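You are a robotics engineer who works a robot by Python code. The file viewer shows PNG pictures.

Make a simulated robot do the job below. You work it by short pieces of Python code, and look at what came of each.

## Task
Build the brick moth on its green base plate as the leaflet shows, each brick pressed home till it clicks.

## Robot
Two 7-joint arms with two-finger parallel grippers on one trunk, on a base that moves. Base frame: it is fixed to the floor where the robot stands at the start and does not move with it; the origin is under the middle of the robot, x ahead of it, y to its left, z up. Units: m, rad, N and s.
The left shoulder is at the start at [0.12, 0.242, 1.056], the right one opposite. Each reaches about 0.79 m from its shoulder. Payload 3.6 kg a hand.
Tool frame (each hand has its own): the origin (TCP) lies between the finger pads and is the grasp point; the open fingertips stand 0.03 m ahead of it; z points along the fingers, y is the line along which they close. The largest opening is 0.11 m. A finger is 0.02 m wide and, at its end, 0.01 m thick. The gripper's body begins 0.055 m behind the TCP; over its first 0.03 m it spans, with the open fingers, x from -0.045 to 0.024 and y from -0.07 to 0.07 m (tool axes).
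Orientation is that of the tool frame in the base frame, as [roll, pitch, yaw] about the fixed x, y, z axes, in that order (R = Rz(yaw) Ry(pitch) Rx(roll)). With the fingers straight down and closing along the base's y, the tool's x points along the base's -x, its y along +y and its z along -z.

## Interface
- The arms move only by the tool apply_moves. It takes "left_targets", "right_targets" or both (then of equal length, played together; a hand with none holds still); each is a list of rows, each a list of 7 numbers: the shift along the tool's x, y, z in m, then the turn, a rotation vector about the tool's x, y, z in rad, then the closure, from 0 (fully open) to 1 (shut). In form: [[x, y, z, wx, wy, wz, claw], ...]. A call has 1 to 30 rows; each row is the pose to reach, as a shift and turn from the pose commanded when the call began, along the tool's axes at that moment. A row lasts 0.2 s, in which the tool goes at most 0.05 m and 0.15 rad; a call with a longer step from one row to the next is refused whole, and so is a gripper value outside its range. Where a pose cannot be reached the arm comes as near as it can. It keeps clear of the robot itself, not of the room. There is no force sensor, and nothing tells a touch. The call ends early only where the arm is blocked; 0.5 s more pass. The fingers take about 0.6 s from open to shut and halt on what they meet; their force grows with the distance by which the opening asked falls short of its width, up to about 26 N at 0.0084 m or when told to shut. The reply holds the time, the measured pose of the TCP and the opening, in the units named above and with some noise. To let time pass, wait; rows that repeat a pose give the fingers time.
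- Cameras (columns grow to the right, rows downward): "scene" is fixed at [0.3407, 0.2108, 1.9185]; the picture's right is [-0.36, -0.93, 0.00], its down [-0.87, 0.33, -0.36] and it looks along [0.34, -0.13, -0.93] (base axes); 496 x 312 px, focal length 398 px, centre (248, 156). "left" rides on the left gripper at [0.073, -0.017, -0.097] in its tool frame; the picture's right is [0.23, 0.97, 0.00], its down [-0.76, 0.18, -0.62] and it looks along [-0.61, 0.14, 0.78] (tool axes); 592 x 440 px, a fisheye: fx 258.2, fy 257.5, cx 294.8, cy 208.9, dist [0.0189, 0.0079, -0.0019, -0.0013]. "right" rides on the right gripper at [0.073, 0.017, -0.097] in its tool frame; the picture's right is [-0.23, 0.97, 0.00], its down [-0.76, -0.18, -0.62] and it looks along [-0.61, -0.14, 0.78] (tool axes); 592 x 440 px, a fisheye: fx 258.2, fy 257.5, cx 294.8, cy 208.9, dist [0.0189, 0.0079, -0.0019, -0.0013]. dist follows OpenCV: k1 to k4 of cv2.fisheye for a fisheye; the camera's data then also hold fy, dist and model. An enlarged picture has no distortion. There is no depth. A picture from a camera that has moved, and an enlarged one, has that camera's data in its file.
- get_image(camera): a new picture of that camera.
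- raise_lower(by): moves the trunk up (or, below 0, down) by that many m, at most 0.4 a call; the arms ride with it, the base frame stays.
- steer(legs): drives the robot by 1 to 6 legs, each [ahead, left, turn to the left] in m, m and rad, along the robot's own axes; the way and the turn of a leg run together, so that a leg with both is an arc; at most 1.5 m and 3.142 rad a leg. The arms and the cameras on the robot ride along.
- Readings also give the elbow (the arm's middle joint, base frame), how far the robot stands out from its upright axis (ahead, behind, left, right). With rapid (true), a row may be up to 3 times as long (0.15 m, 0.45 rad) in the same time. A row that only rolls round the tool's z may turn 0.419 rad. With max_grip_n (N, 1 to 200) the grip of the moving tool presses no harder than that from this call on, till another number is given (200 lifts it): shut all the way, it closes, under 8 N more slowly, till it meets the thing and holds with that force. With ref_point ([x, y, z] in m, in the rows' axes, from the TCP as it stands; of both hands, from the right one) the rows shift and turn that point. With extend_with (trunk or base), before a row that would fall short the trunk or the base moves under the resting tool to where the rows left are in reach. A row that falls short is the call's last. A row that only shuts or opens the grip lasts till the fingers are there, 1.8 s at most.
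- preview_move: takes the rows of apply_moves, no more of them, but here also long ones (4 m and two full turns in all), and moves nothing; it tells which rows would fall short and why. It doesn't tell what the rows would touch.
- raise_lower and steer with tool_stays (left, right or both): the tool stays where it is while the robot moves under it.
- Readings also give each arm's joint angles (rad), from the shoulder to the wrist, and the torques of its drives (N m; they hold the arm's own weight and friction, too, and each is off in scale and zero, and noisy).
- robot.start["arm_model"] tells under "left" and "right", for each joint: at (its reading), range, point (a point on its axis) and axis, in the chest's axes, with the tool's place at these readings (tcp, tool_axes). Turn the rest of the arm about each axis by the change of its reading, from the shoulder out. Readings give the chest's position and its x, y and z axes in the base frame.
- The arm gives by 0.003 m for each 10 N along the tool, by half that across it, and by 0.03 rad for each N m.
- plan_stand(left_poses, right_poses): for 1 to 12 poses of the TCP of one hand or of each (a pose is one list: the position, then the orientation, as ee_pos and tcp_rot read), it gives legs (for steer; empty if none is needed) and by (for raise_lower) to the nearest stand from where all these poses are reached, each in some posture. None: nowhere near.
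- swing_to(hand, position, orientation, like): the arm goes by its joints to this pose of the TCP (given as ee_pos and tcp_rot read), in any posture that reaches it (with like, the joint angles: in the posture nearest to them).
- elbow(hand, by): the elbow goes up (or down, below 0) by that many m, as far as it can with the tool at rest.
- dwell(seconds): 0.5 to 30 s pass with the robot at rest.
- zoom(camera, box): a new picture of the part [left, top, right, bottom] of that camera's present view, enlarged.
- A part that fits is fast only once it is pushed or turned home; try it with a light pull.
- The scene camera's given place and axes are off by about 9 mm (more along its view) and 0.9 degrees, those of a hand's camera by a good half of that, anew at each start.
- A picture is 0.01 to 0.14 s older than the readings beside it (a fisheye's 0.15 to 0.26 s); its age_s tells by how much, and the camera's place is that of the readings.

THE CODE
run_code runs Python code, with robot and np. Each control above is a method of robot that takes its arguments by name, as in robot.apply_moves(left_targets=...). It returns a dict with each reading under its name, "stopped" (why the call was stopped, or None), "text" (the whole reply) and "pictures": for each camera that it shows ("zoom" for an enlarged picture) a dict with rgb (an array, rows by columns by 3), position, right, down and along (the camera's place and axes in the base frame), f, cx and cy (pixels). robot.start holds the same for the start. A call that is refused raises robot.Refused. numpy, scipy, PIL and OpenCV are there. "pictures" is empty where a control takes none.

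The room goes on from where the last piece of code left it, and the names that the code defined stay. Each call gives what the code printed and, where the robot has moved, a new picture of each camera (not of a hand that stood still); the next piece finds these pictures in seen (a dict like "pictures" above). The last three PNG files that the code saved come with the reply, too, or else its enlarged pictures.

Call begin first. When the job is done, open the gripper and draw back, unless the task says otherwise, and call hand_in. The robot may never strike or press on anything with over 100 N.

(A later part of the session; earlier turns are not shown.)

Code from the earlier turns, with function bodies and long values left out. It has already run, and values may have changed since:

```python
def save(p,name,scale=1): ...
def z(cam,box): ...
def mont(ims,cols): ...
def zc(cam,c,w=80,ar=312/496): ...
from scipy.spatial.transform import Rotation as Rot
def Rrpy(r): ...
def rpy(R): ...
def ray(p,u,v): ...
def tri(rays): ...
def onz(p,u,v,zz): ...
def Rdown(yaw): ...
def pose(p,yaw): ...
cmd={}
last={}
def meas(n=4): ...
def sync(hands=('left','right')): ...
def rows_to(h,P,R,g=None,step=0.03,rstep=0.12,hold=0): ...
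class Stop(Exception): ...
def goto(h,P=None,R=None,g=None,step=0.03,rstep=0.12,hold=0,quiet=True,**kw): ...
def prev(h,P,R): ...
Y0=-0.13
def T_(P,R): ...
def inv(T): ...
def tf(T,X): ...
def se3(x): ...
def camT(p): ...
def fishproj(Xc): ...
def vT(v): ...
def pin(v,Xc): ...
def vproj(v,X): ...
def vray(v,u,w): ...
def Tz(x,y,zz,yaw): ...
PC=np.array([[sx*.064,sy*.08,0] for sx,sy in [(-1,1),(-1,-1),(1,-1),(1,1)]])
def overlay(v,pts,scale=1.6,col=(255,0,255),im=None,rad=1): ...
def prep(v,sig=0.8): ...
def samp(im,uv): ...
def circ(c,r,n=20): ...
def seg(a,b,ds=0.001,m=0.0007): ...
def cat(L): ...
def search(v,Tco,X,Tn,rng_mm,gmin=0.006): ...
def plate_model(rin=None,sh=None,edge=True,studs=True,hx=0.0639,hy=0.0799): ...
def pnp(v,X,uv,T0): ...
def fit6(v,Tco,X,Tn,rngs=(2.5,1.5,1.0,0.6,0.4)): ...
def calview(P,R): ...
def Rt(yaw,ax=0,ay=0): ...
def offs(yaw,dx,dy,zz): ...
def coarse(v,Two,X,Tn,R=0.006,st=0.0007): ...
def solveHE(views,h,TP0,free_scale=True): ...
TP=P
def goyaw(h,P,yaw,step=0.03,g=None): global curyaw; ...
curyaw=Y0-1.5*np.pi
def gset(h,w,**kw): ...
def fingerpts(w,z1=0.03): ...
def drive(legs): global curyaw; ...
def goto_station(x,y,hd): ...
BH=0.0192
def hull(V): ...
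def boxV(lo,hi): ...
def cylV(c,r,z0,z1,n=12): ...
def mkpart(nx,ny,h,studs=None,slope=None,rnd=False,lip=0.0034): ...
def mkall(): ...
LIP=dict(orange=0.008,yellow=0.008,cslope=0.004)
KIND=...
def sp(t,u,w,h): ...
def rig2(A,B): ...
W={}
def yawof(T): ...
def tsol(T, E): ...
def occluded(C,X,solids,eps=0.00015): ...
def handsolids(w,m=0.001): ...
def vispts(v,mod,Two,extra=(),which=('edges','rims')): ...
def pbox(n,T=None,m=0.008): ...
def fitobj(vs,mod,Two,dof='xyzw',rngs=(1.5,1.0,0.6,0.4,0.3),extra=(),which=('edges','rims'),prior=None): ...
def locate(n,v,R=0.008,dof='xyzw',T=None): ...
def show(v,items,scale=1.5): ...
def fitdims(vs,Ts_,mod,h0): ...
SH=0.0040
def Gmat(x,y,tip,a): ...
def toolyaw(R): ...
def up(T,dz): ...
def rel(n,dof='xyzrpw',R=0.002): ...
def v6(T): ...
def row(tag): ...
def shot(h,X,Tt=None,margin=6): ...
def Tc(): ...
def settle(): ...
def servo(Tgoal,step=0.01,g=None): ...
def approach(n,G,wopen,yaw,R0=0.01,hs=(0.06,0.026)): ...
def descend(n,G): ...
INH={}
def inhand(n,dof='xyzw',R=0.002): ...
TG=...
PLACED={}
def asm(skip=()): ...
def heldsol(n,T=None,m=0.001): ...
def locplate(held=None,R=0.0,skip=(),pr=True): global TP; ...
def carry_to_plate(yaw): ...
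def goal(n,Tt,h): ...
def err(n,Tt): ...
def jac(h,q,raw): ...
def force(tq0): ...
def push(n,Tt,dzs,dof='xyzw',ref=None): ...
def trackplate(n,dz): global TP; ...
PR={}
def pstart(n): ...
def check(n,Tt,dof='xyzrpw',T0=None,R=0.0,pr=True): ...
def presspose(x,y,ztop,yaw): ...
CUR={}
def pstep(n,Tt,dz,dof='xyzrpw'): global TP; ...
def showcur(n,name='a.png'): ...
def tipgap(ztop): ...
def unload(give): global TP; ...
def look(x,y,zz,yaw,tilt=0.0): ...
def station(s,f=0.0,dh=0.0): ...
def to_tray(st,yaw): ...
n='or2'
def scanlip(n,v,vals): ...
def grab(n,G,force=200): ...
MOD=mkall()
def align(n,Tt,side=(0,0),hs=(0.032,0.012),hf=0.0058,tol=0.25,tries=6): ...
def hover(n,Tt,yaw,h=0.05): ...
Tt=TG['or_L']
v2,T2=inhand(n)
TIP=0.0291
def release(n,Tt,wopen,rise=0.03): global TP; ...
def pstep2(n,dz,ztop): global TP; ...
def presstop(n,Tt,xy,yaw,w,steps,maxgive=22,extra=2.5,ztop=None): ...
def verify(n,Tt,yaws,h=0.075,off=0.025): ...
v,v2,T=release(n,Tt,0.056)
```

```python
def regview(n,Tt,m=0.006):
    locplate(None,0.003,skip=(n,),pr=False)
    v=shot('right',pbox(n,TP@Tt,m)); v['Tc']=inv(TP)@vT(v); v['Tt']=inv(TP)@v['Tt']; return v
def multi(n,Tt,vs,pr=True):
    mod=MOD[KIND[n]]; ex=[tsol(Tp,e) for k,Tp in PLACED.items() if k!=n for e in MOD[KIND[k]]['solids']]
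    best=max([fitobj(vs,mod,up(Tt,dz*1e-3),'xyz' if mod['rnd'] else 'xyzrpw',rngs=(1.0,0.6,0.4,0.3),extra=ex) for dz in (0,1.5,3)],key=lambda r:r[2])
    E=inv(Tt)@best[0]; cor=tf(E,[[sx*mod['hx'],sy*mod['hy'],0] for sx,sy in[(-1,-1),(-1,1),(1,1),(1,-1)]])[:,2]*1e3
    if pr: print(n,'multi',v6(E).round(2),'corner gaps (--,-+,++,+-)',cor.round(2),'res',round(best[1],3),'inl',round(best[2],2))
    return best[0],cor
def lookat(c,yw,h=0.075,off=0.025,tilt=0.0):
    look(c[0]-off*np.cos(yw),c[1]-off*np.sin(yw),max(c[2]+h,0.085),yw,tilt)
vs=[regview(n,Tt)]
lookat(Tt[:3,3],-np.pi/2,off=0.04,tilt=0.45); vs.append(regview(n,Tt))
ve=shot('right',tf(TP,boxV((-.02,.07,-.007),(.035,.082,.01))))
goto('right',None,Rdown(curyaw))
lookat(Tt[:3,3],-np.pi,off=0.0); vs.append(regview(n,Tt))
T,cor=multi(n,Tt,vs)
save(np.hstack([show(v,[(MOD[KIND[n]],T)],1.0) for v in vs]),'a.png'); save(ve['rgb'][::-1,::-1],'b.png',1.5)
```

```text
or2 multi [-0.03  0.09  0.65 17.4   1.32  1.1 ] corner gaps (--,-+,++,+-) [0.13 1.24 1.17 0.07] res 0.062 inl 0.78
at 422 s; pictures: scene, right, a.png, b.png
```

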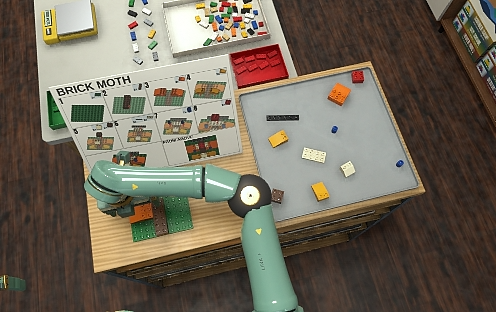

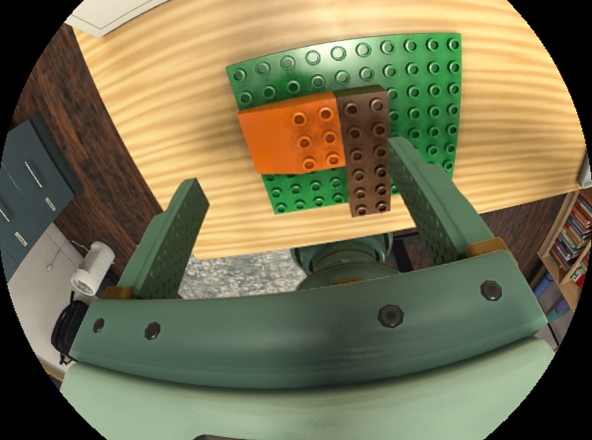

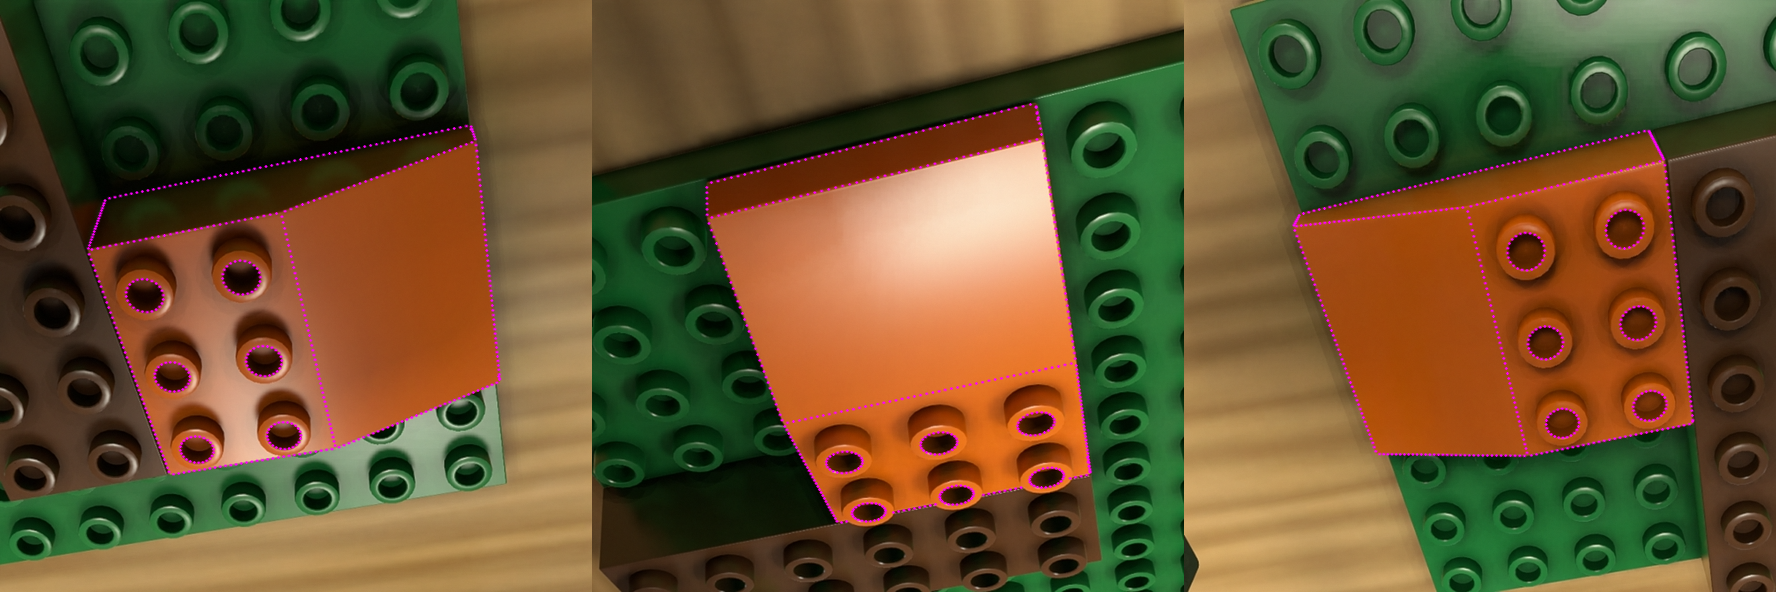

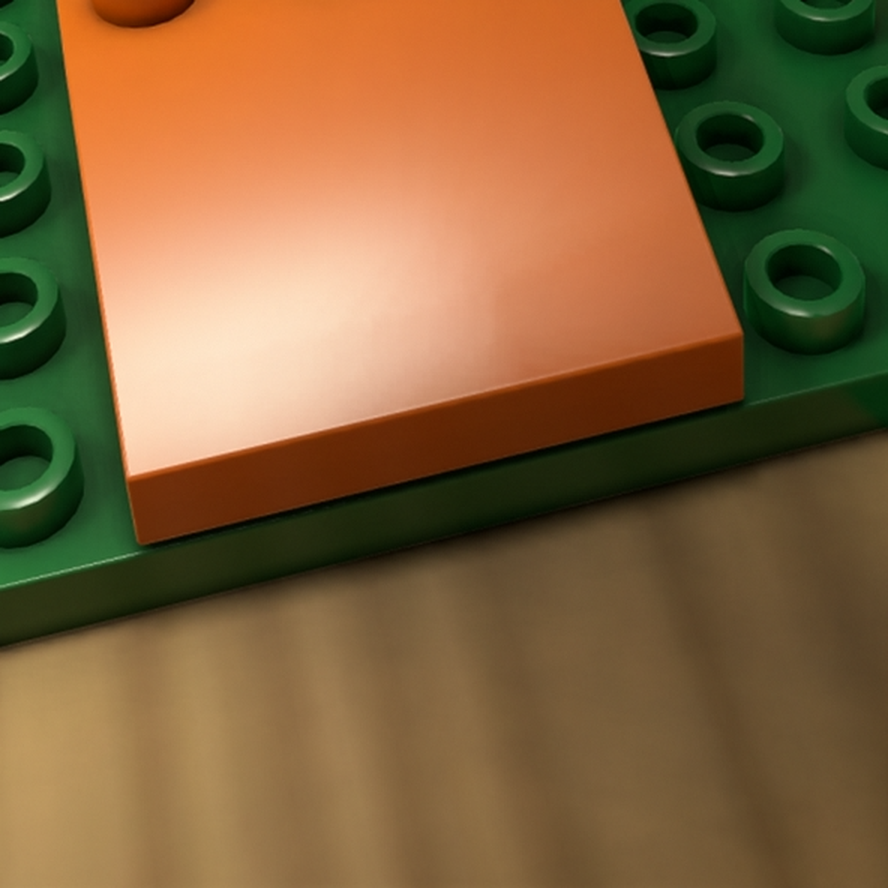

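```python
def pressat(n,Tt,xy,yaw,w,ztop,g0,steps,maxF=45):
    a=yawof(TP)+yaw; a+=2*np.pi*np.round((Y0+yaw-a)/(2*np.pi))
    P=lambda h:TP@T_([xy[0],xy[1],ztop+g0+h+TIP],Rdown(yaw))
    Pp=P(0.0)[:3,3]; goyaw('right',[Pp[0],Pp[1],max(cmd['right'][0][2],Pp[2]+0.02)],a); gset('right',w)
    servo(P(0.008),step=0.008); locplate(None,0.002,skip=(n,),pr=False)
    servo(P(0.002),step=0.004); locplate(None,0.002,skip=(n,),pr=False); print('start',v6(inv(P(0))@Tc()).round(1))
    pstart(None); PR['fr']=0.85
    for dz in steps:
        g,give,F=pstep2(n,dz,ztop)
        if F>maxF or give>21: break
    unload(CUR['give'])
def verify(n,Tt,yaws,tilts=None,off=0.025):
    servo(up(Tc(),max(0.0,tf(TP,[0,0,0.09])[2]-cmd['right'][0][2]))); gset('right',0.10); vs=[]
    for i,yw in enumerate(yaws):
        t=tilts[i] if tilts else 0
        lookat(Tt[:3,3],yw,off=0.04 if t else (0.0 if abs(yw+np.pi)<0.5 else off),tilt=t); vs.append(regview(n,Tt))
        if t: goto('right',None,Rdown(curyaw))
    T,cor=multi(n,Tt,vs); PLACED[n]=T if cor.max()>0.45 else Tt
    save(np.hstack([show(v,[(MOD[KIND[n]],Tt)],1.0) for v in vs]),'b.png'); return vs
PLACED[n]=T
pressat(n,Tt,(0.008,0.074),-np.pi/2,0.016,0.0129,0.001,[4,3,3,3,3])
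vs=verify(n,Tt,[-np.pi,-np.pi/2,0],[0,0.45,0])
save(vs[1]['rgb'][::-1,::-1],'a.png',1.5)
```

```text
start [ 0.4  0.7 -1.8  3.6  0.2  5.7]
tipgap 0.57 give 1.8 side [-0.5  0.5] F [ 1. -1.  4.] inl 0.85
tipgap 0.38 give 4.7 side [-0.5  0.5] F [-1. -1. 10.] inl 0.86
tipgap 0.23 give 7.6 side [-0.5  0.5] F [ 1. -2. 17.] inl 0.85
tipgap -0.36 give 9.9 side [-0.6  0.3] F [ 2.  0. 23.] inl 0.88
tipgap -0.35 give 13.0 side [-0.6  0.3] F [ 2. -1. 28.] inl 0.89
or2 multi [-0.05  0.09  0.27  2.18  1.25  1.27] corner gaps (--,-+,++,+-) [0.23 0.36 0.3  0.17] res 0.069 inl 0.79
at 462 s; pictures: scene, right, b.png, a.png
```

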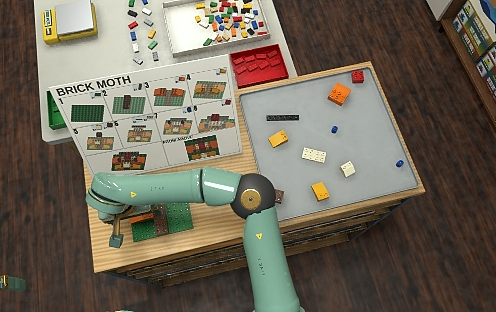

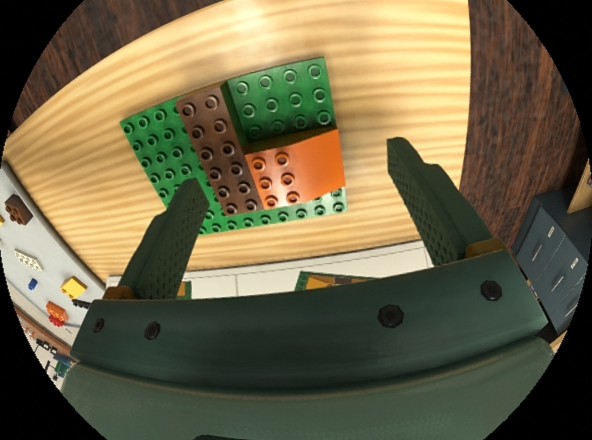

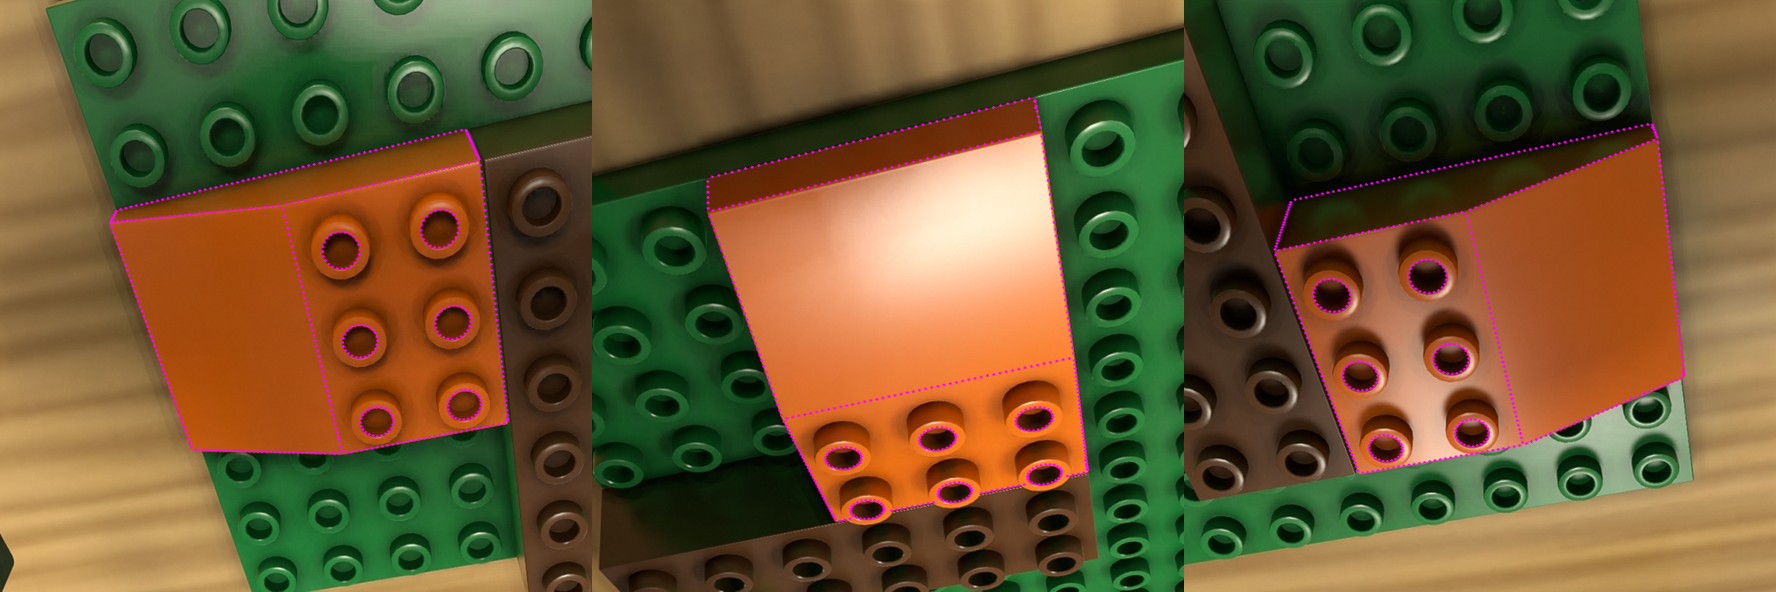

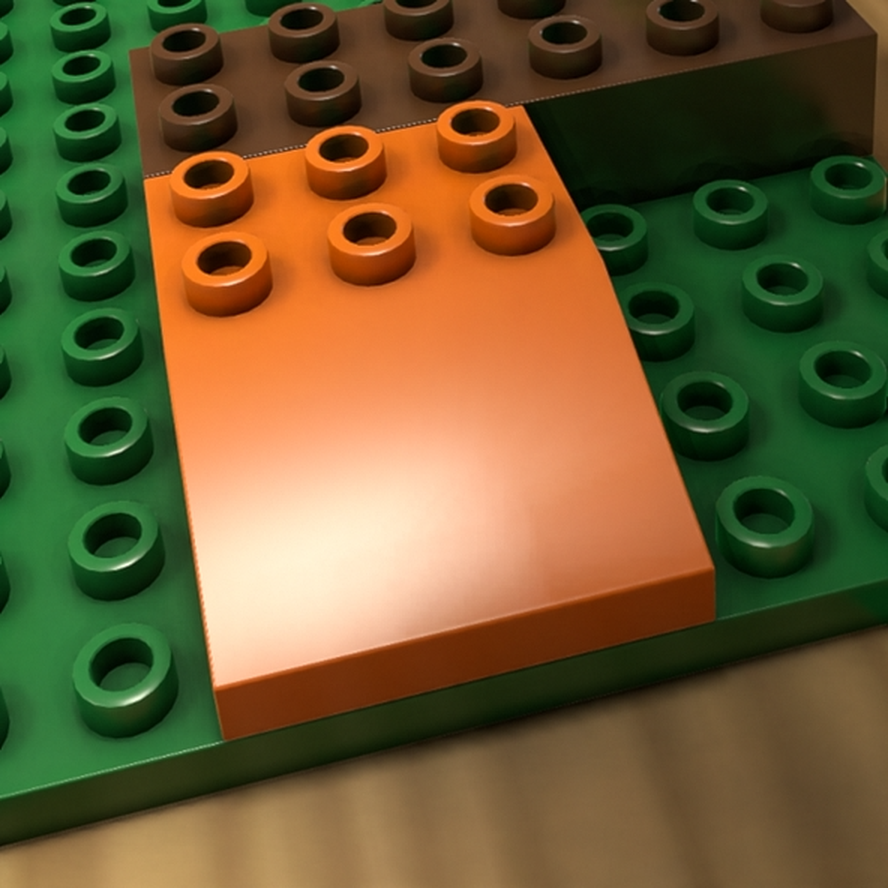

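```python
vs=verify('brown6',PLACED['brown6'],[0,-np.pi,-1.5*np.pi],[0.45,0,0.45])
ve=vs[2]
Rl=cmd['left'][1].copy(); sync(('left',)); Rl=cmd['left'][1].copy()
goto('left',None,Rl@Rot.from_rotvec([0,0,-2.3]).as_matrix()); settle()
pl=robot.get_image(camera='left')['pictures']['left']; save(pl,'a.png',2)
```

```text
brown6 multi [-0.03  0.01  0.1   0.87 -0.39 -2.  ] corner gaps (--,-+,++,+-) [0.06 0.09 0.13 0.1 ] res 0.077 inl 0.75
at 486 s; pictures: scene, right, left, b.png, a.png
```

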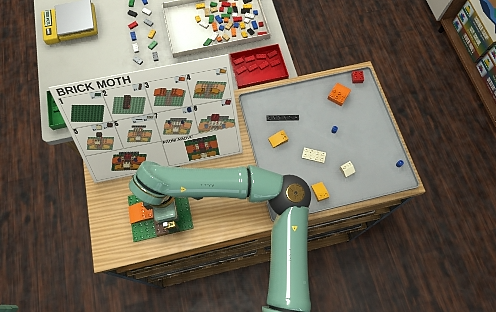

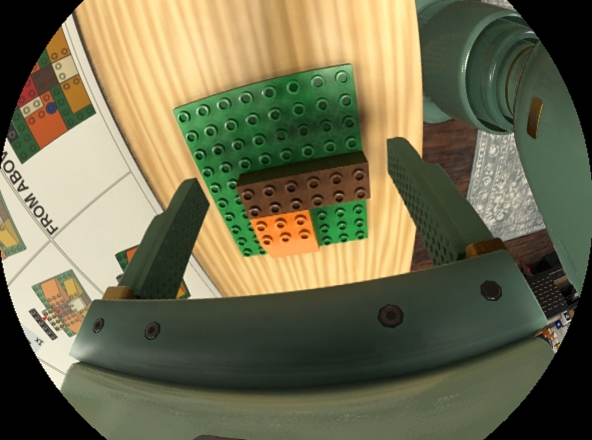

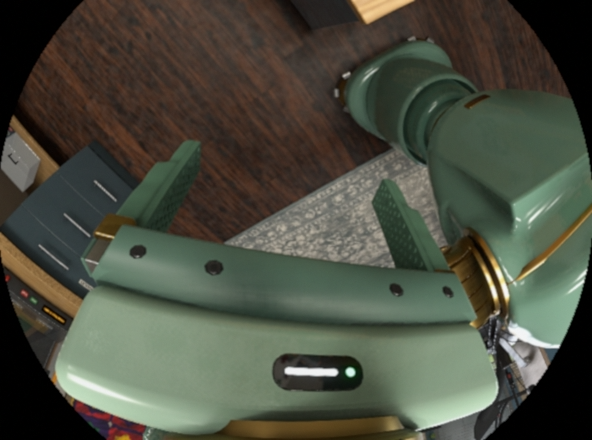

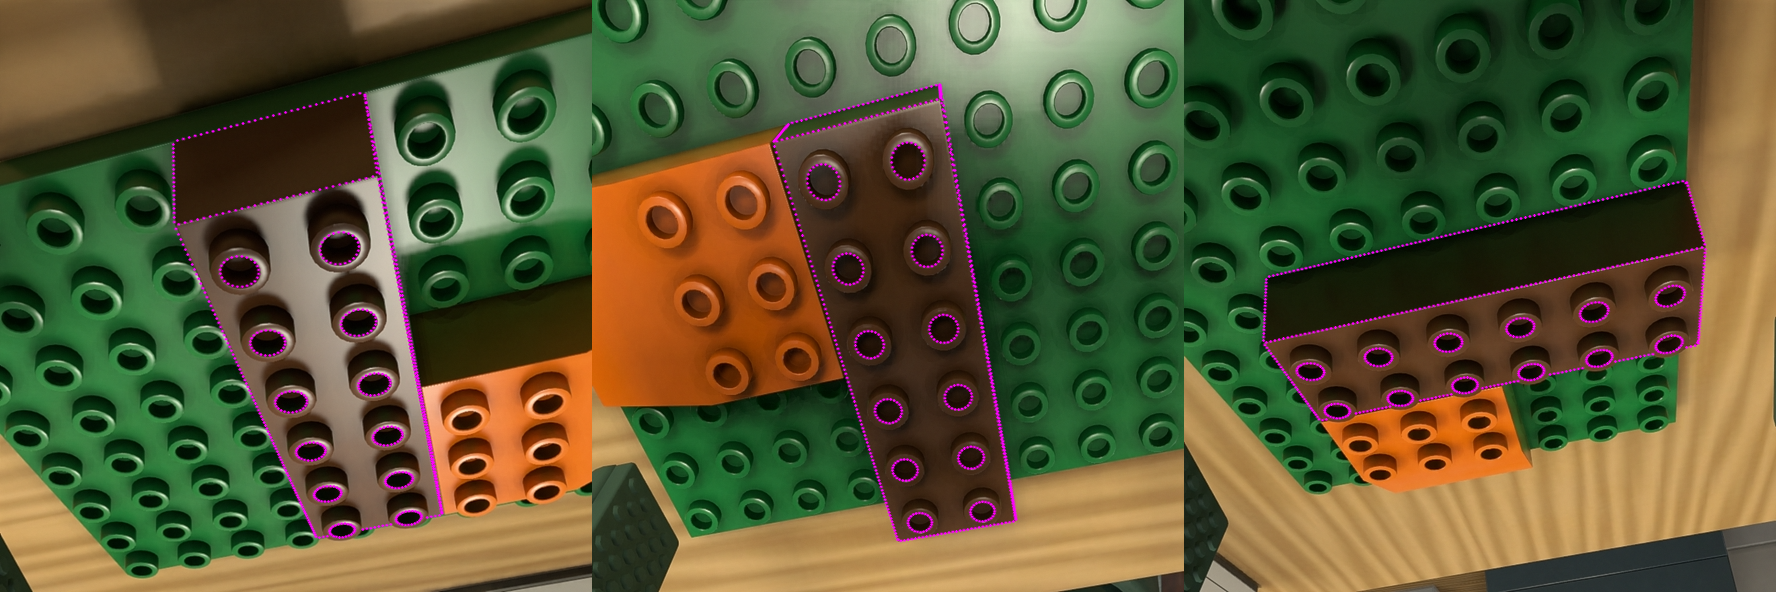

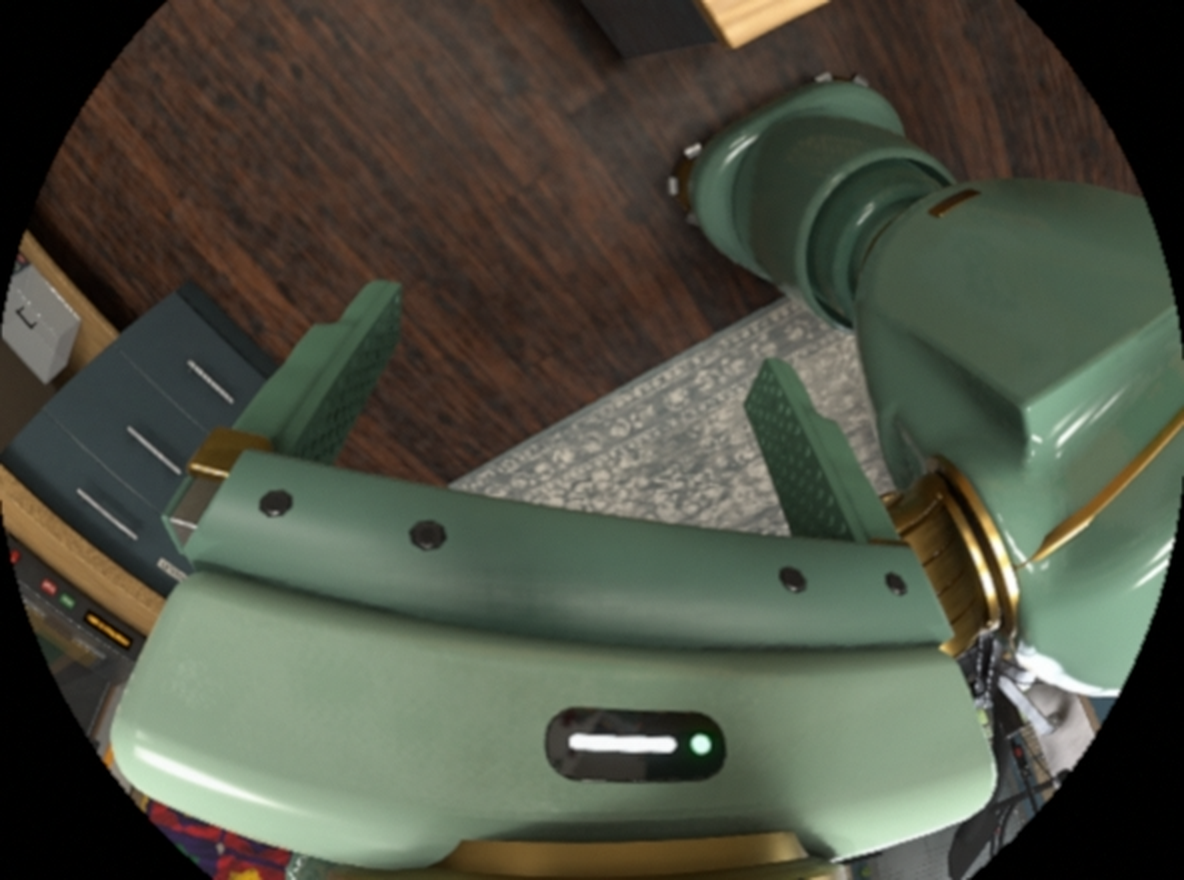

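```python
b=last['base'];c,s=np.cos(b[2]),np.sin(b[2])
for nm,u,w,zz in [('wheelL',690,148,0.07),('wheelR',822,75,0.07),('wheelR2',862,80,0.07),('cab',625,57,0),('cab',720,42,0),('top',733,48,0.86)]:
    P=onz(pl,u/2,w/2,zz)[:2]-b[:2]; print(nm,round(c*P[0]+s*P[1],3),round(-s*P[0]+c*P[1],3))
goto('left',None,Rl); settle()
```

```text
wheelL 0.173 0.173
wheelR 0.171 -0.166
wheelR2 0.121 -0.249
cab 0.409 0.174
cab 0.33 -0.019
top 0.399 0.169
at 491 s; pictures: scene, left
```

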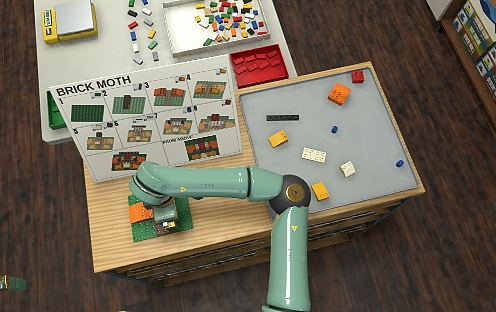

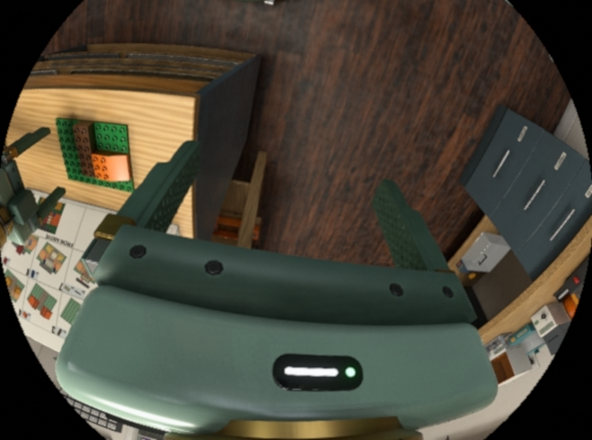

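```python
def goto_station(x,y,hd):
    b=last['base']; legs=[]
    if abs(hd-b[2])>0.012: legs.append([0,0,float(hd-b[2])]); h=hd
    else: h=b[2]
    d=np.array([x-b[0],y-b[1]]); c,s=np.cos(h),np.sin(h); f=float(c*d[0]+s*d[1]); l=float(-s*d[0]+c*d[1])
    if f>0.03: legs+=[[0,l,0],[f,0,0]]
    elif f<-0.03: legs+=[[f,0,0],[0,l,0]]
    else: legs+=[[f,l,0]]
    return drive(legs)
for k in ('or1','red','black','blue1','blue2','cslope'): W[k][:2,3]+=[-0.0037,0.0025]
n='or1'; G=Gmat(0,-0.001,0.0065,-np.pi/2)
to_tray(station(-0.40,0.10),-4.06)
v1=approach(n,G,0.064,-4.06,0.01)
vv=shot('right',pbox('red',m=0.012)); W['red']=locate('red',vv,0.008)
v2=descend(n,G)
save(np.hstack([show(vv,[(MOD['red'],W['red'])]),show(v2,[(MOD['orange'],W[n])])]),'a.png')
```

```text
base [ 0.2039  0.0234 -0.125 ] right [ 0.689  -0.137   1.0091] yaw -4.060592653589793
or1 pos [ 814.2195 -270.6142  864.9366] rpy [ 0.      0.     -2.4899] res 0.055 inl 0.8
or1 pos [ 813.8225 -271.778   865.0203] rpy [ 0.      0.     -2.4928] res 0.064 inl 0.85
tool off (mm) [ -0.69  -1.02 -25.92   0.     0.    -2.85] q [ 2.047  0.532 -1.672  1.239 -2.07   1.983  0.843]
red pos [ 844.7434 -346.9454  865.8029] rpy [ 0.      0.     -0.3354] res 0.05 inl 0.78
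or1 pos [ 813.2279 -271.7411  865.2275] rpy [ 0.      0.     -2.4941] res 0.069 inl 0.8
tool off (mm, mrad) [ 0.39 -0.45  0.21 -0.    0.   -1.32]
at 509 s; pictures: scene, right, left, a.png
```

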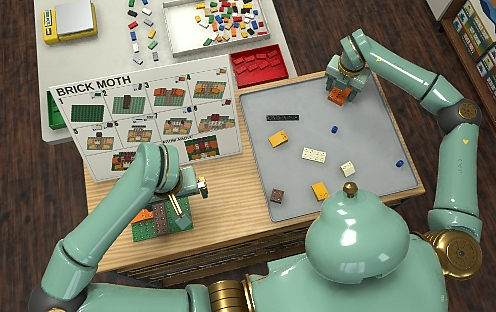

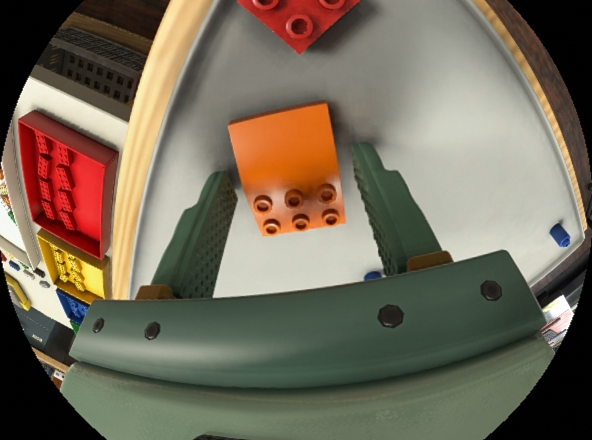

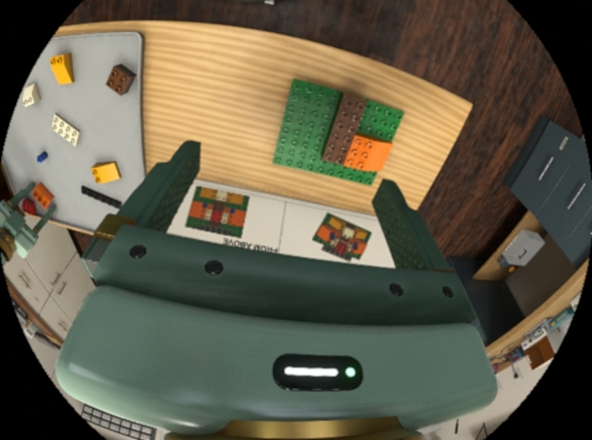

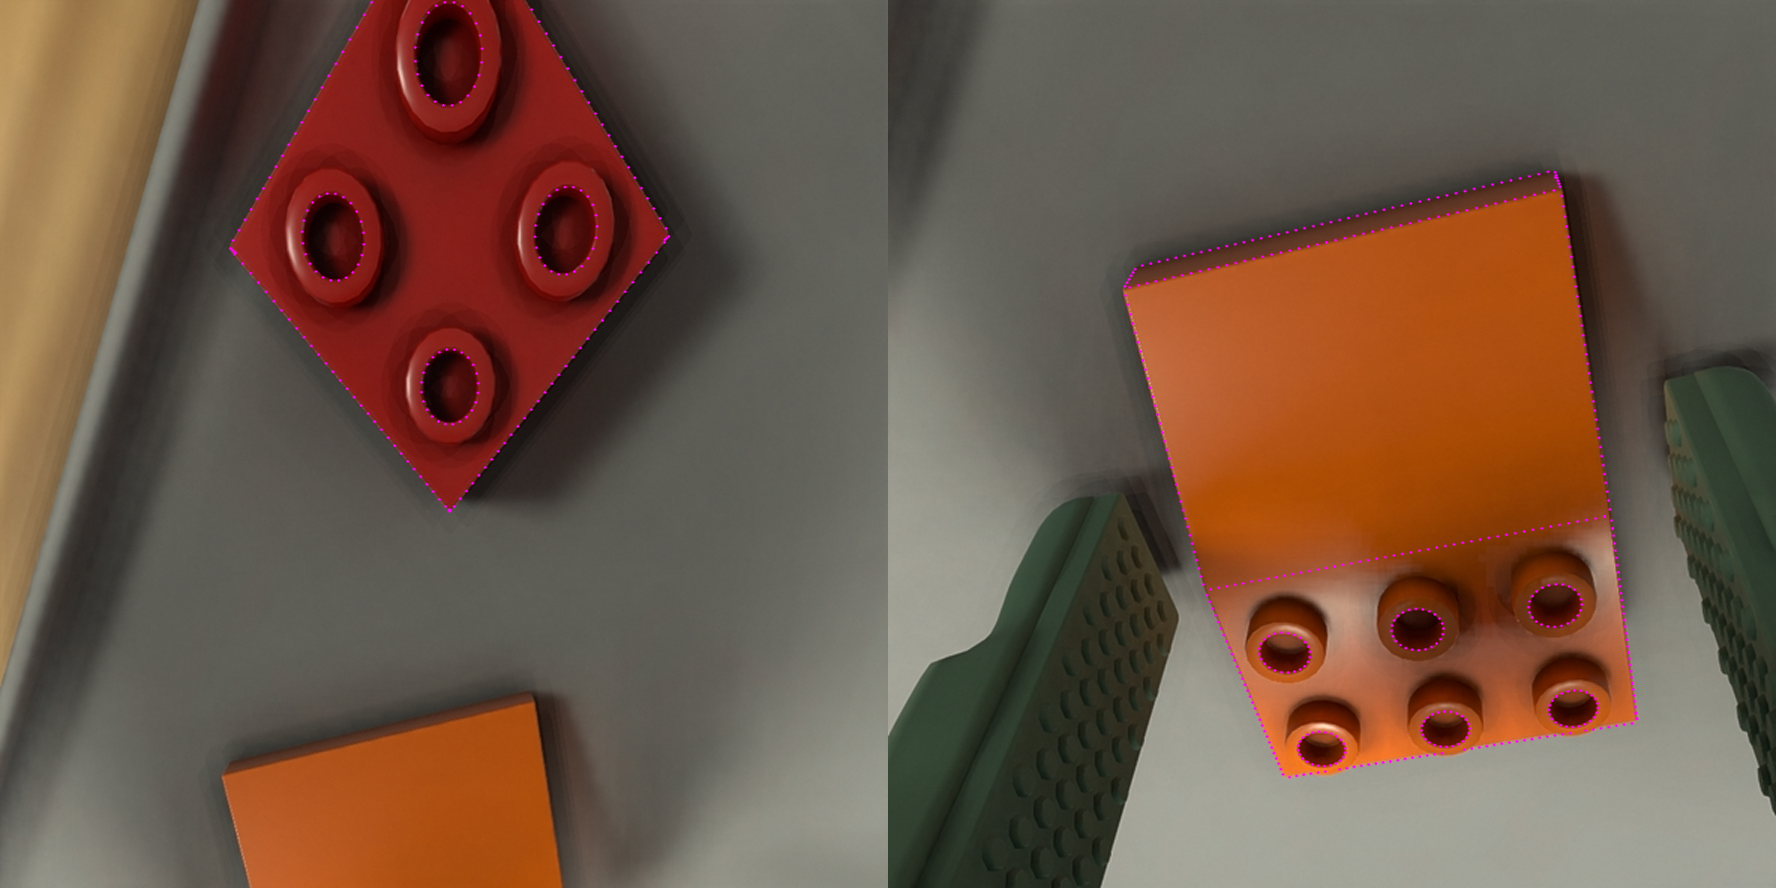

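```python
v2,T2=grab(n,G)
Tt=TG['or_R']
v,v2,T2=hover(n,Tt,Y0-1.5*np.pi)
e=align(n,Tt,(0,-0.0025))
v=locplate(n); v2,T2=inhand(n); print(err(n,Tt).round(2))
save(np.hstack([show(v,[(asm(),TP)]),show(v2,[(MOD[KIND[n]],T2)])]),'a.png')
```

```text
in hand, vs nominal [ 0.13 -0.2   0.24 -0.   -0.   -2.32] res 0.05 inl 0.87 w 46.1
in hand, vs nominal [ 0.11 -0.19  0.22 -0.   -0.   -1.87] res 0.055 inl 0.88 w 46.1
6dof [ 0.1  -0.14  0.24  4.54  1.05 -2.96]
base [ 0.1595  0.4244 -0.125 ] right [0.6434 0.2849 1.012 ] yaw -4.834592653589794
plate moved [-0.12  0.87  0.27  0.26  1.63 -1.1 ] res 0.069 inl 0.79
in hand, vs nominal [ 0.13 -0.09  0.45 -0.    0.   -2.53] res 0.051 inl 0.86 w 46.1
[-0.09  0.95 49.98  0.26  1.63  0.43] [ 1.997  0.414 -1.449  1.71  -2.166  2.145  2.15 ]
0.032 err [ 0.81  2.53 31.97  1.88  2.93 -0.69]
0.012 err [-0.38  2.92 12.16 -1.12 -8.1   1.82]
near [-0.22 -0.13  8.27  0.96 -0.51  1.47]
0.0058 err [-0.01  0.61  6.07  0.78 -0.26  0.32]
0.0058 err [ 0.18 -0.15  6.02  1.14  0.09 -0.04]
plate moved [ 0.01  0.    0.01  0.13 -0.46 -0.13] res 0.057 inl 0.84
in hand, vs nominal [ 0.1  -0.12  0.41 -0.    0.   -2.3 ] res 0.056 inl 0.86 w 46.1
[ 0.15 -0.18  5.97  1.27 -0.38  0.32]
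at 533 s; pictures: scene, right, left, a.png
```

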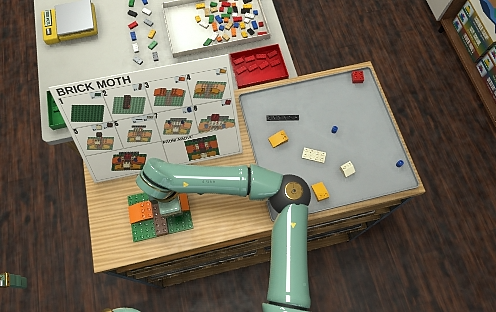

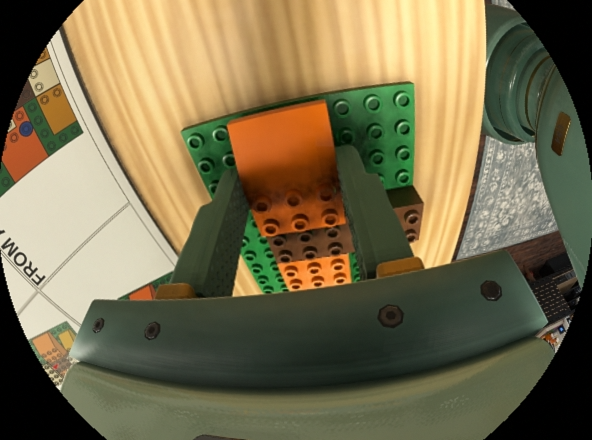

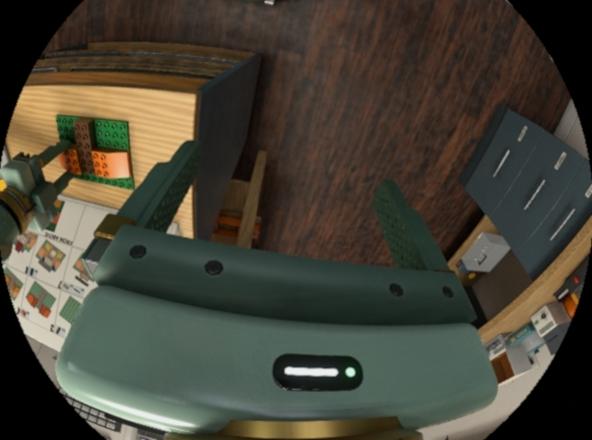

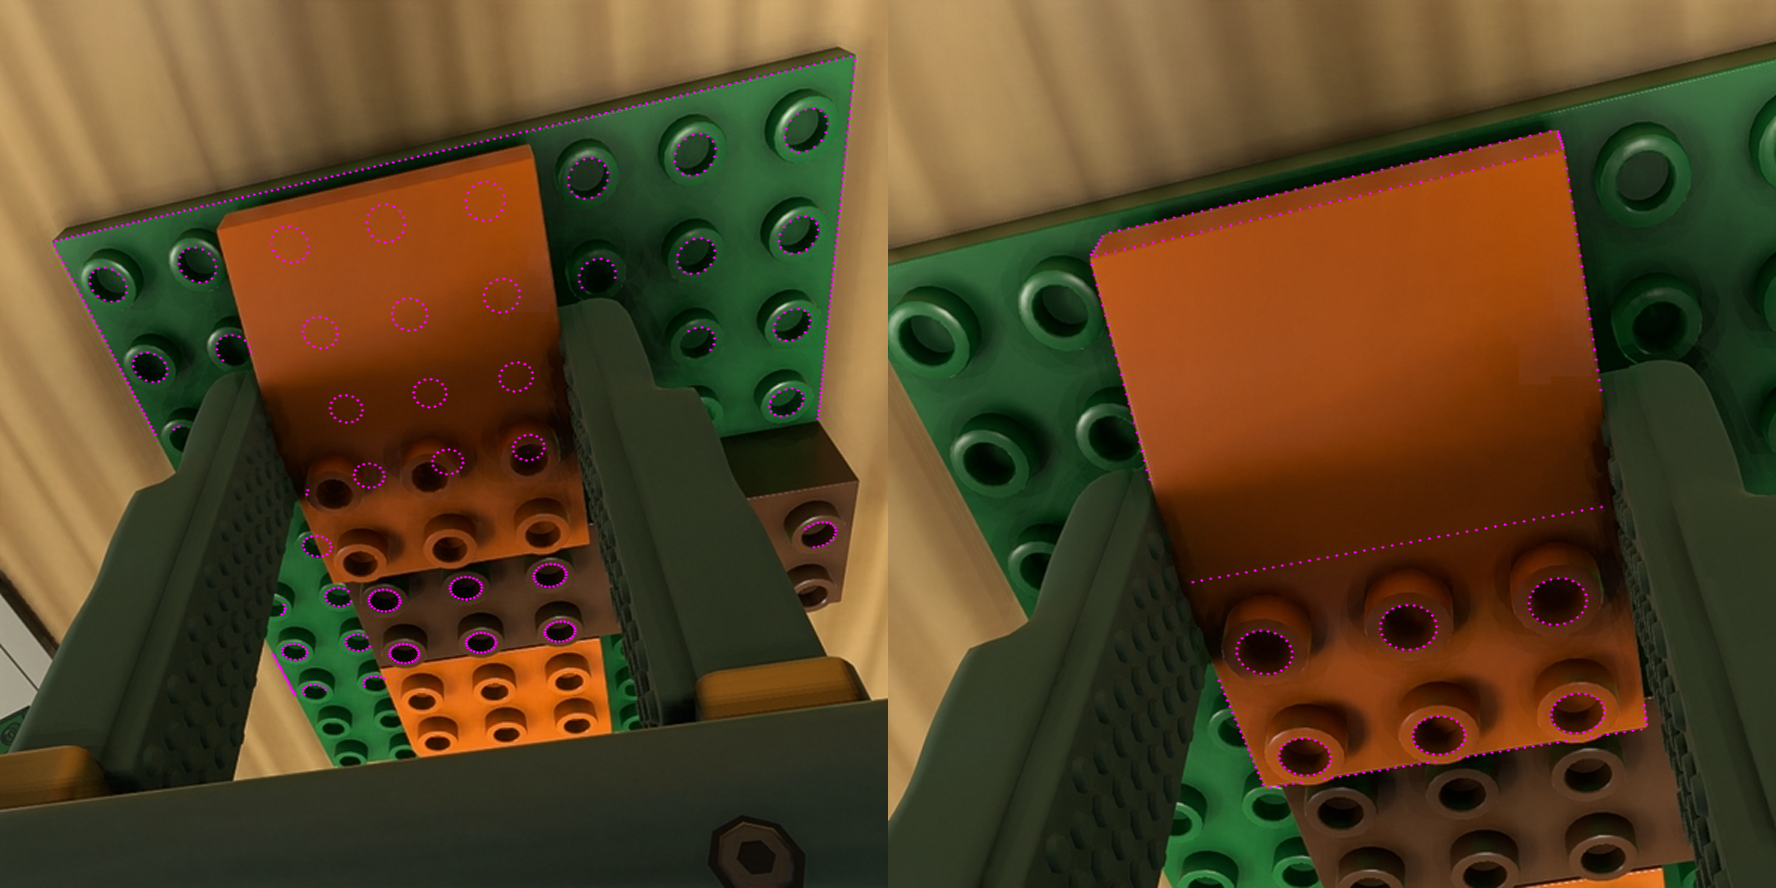

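```python
pstart(n)
v,v2,T=push(n,Tt,[2,2,3,3,3])
e=err(n,Tt); assert e[2]<3.8 and np.hypot(e[0],e[1])<0.6
v,v2,T=release(n,Tt,0.056)
presstop(n,Tt,(0.008,-0.048-0.0105),-1.5*np.pi,0.016,[4,5,4,3,2,1.5,1.5,1.5,1.5,1.5],ztop=BH-0.0002)
vs=verify(n,Tt,[-1.5*np.pi,-np.pi,0],[0.45,0,0])
save(vs[0]['rgb'][::-1,::-1],'a.png',1.5)
```

```text
err [ 0.54 -0.18  4.3   2.49  1.38  0.68] slip [-0.01 -0.01 -0.01] give 0.27 F [ 0.7 -0.3  2.2] inl 0.87 0.83
err [ 0.06  0.2   3.87  1.85 -0.28 -0.52] slip [-0.   -0.02 -0.01] give 1.88 F [-0.7 -0.5  5.6] inl 0.87 0.8
err [ 0.03  0.18  3.68  1.16  1.68 -1.9 ] slip [-0.02 -0.03 -0.04] give 4.74 F [-0.8 -0.7 10.7] inl 0.86 0.8
err [ 0.07  0.2   3.59  1.33  3.88 -2.01] slip [-0.01 -0.02 -0.01] give 7.59 F [-1.  -1.7 17.3] inl 0.88 0.79
err [ 0.04  0.21  3.42  1.27  5.75 -1.82] slip [-0.02 -0.03 -0.02] give 10.43 F [-1.  -2.4 24.1] inl 0.88 0.78
plate moved [-0.27 -0.05  1.05  1.24 -1.75  1.26] res 0.071 inl 0.77
or1 vs target [ 0.04  0.24  3.51  8.41 11.56 -5.  ] res 0.039 inl 0.89
start [ 0.7 -0.2 -2.6  1.4 -7.  -0.3]
tipgap 2.81 give 0.6 side [-0.2 -0.1] F [ 0. -1.  2.] inl 0.81
tipgap 2.49 give 5.6 side [-0.4 -0.3] F [ 1. -3. 13.] inl 0.82
tipgap 2.4 give 9.6 side [-0.3 -0.4] F [ 1. -4. 22.] inl 0.8
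tipgap 2.25 give 12.6 side [-0.3 -0.5] F [-1. -4. 29.] inl 0.81
tipgap 2.13 give 14.7 side [-0.3 -0.6] F [ 0. -2. 33.] inl 0.81
tipgap 2.04 give 16.2 side [-0.3 -0.6] F [ 0. -2. 35.] inl 0.81
tipgap -0.14 give 15.4 side [-0.3 -0.7] F [ 0. -3. 34.] inl 0.81
tipgap -0.58 give 17.5 side [-0.4 -0.5] F [-1. -6. 38.] inl 0.79
or1 multi [-0.06  0.05  0.19  1.26  5.98  1.03] corner gaps (--,-+,++,+-) [0.29 0.37 0.09 0.01] res 0.08 inl 0.77
at 599 s; pictures: scene, right, b.png, a.png
```

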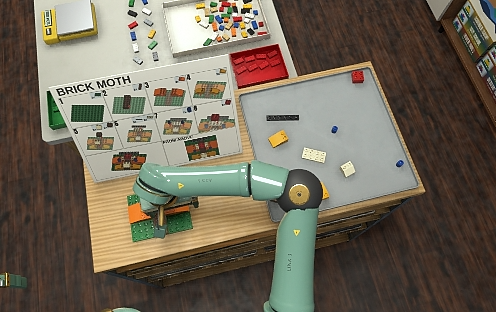

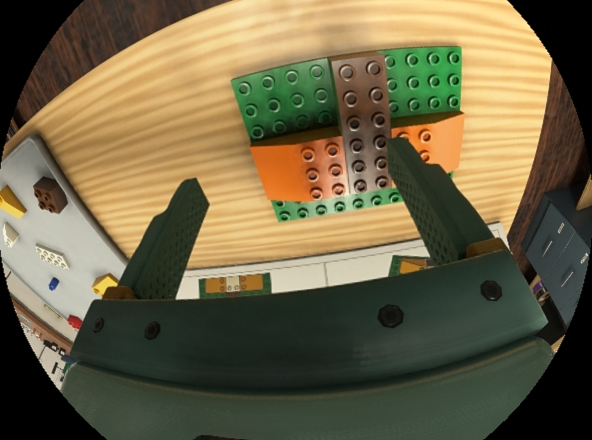

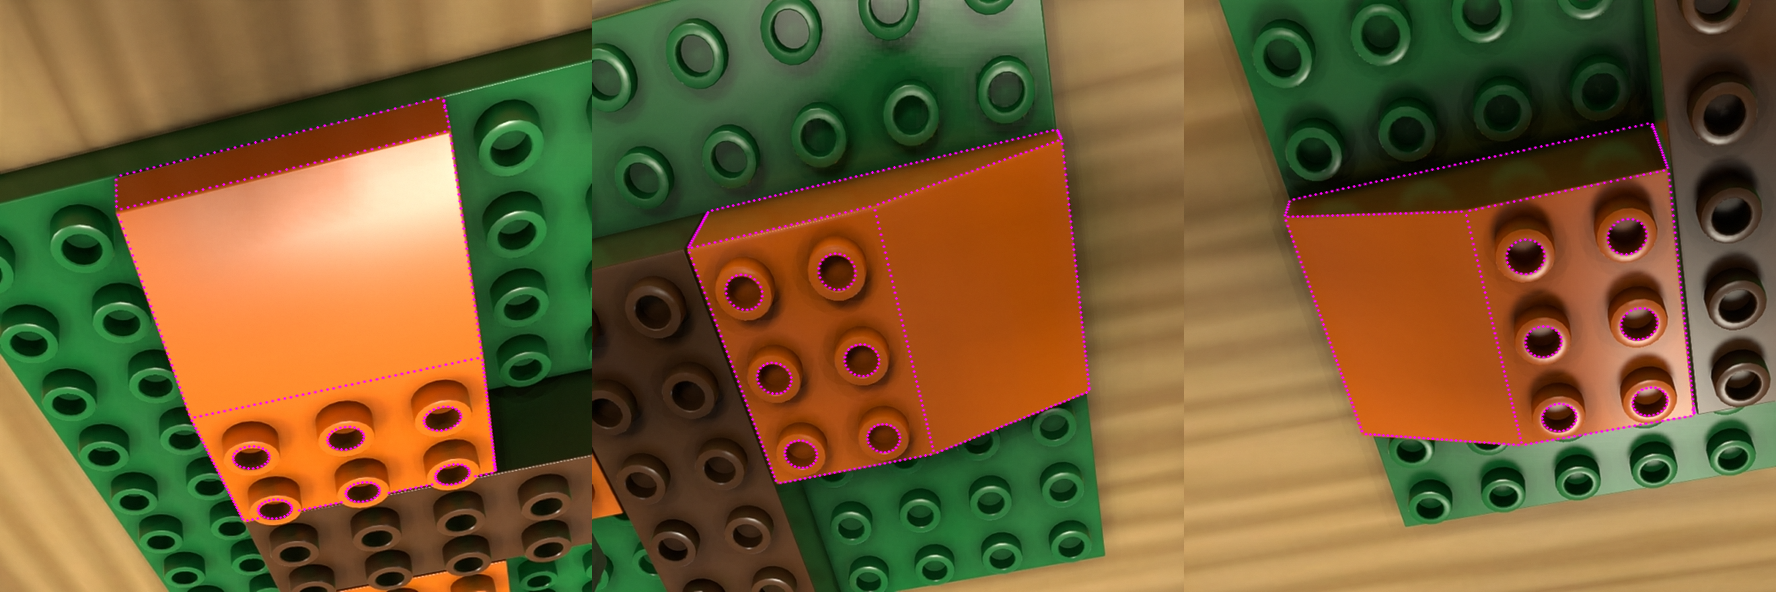

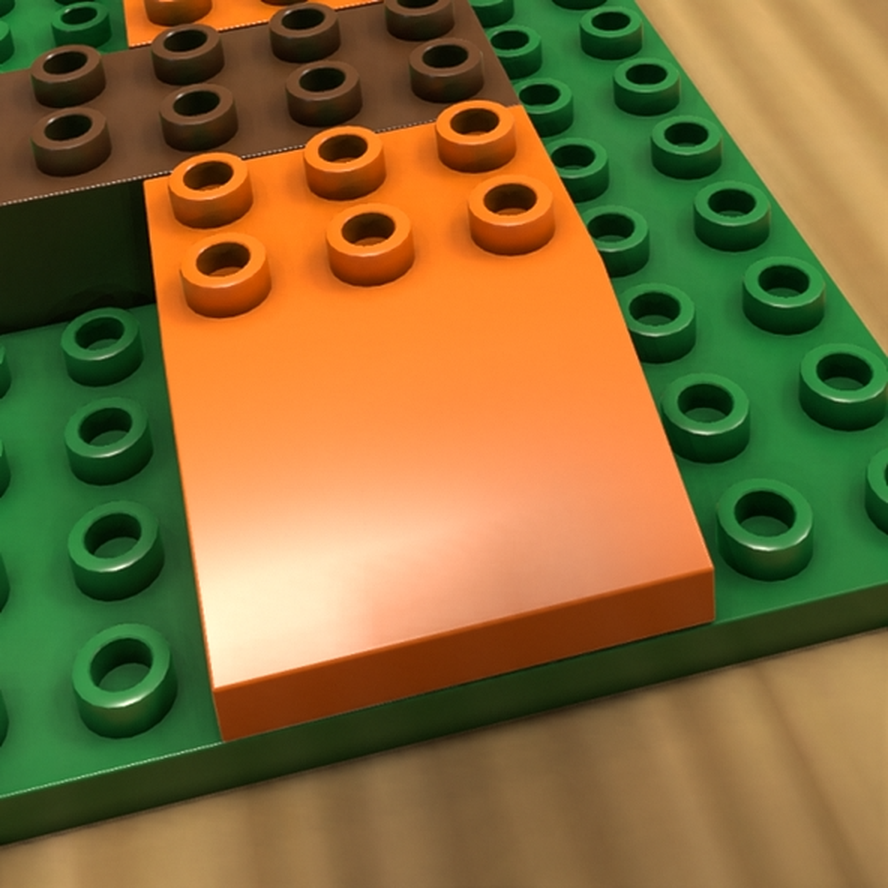

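```python
pressat(n,Tt,(0.022,-0.048-0.020),-1.5*np.pi,0.0,BH-0.010*0.394,0.0003,[4,4,4,3])
pressat(n,Tt,(0.022,-0.032),-1.5*np.pi,0.0,BH+SH,0.0003,[4,4,4,3])
vs=verify(n,Tt,[-1.5*np.pi,-np.pi,0],[0.45,0,0]); va=vs[0]
n2='or2';T2=TG['or_L']
pressat(n2,T2,(0.008,0.048+0.016),-0.5*np.pi,0.024,BH-0.006*0.394,0.0003,[4,5,5,4])
vs=verify(n2,T2,[-0.5*np.pi,-np.pi,0],[0.45,0,0])
save(np.hstack([va['rgb'][::-1,::-1],vs[0]['rgb'][::-1,::-1]]),'a.png',1.5)
```

```text
start [ 0.3  0.3 -2.6 -4.4 -1.6  1.5]
tipgap 0.14 give 1.3 side [-0.6 -0.2] F [ 1. -1.  4.] inl 0.78
tipgap -0.11 give 5.2 side [-0.8 -0.3] F [ 1. -3. 13.] inl 0.78
tipgap -0.37 give 9.1 side [-1.  -0.4] F [ 1. -4. 21.] inl 0.83
tipgap -0.49 give 12.2 side [-1.  -0.4] F [-1. -4. 28.] inl 0.83
start [ 0.5  0.4 -1.4  4.5 -1.2  0.4]
tipgap 0.1 give 2.4 side [-0.5 -0.1] F [1. 1. 6.] inl 0.78
tipgap 0.05 give 6.2 side [-0.6 -0.1] F [ 1. -2. 15.] inl 0.78
tipgap -0.02 give 10.1 side [-0.7 -0.1] F [ 1. -3. 24.] inl 0.78
tipgap -0.02 give 13.1 side [-0.5 -0. ] F [ 3. -1. 30.] inl 0.76
or1 multi [-0.03  0.03  0.12  0.7  -1.88  1.1 ] corner gaps (--,-+,++,+-) [0.06 0.1  0.19 0.14] res 0.069 inl 0.78
start [ 0.6 -0.8 -2.1 -7.5  2.9  0.7]
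tipgap -0.37 give 1.4 side [-0.2 -0.4] F [-0. -1.  3.] inl 0.88
tipgap -0.63 give 6.2 side [ 0.  -0.4] F [-1. -1. 13.] inl 0.88
tipgap -0.68 give 11.2 side [ 0.  -0.4] F [ 1. -3. 24.] inl 0.88
tipgap -0.78 give 15.1 side [ 0.1 -0.4] F [-0. -3. 33.] inl 0.89
or2 multi [0.   0.1  0.17 1.58 0.43 1.22] corner gaps (--,-+,++,+-) [0.13 0.23 0.2  0.1 ] res 0.064 inl 0.81
at 699 s; pictures: scene, right, b.png, a.png
```

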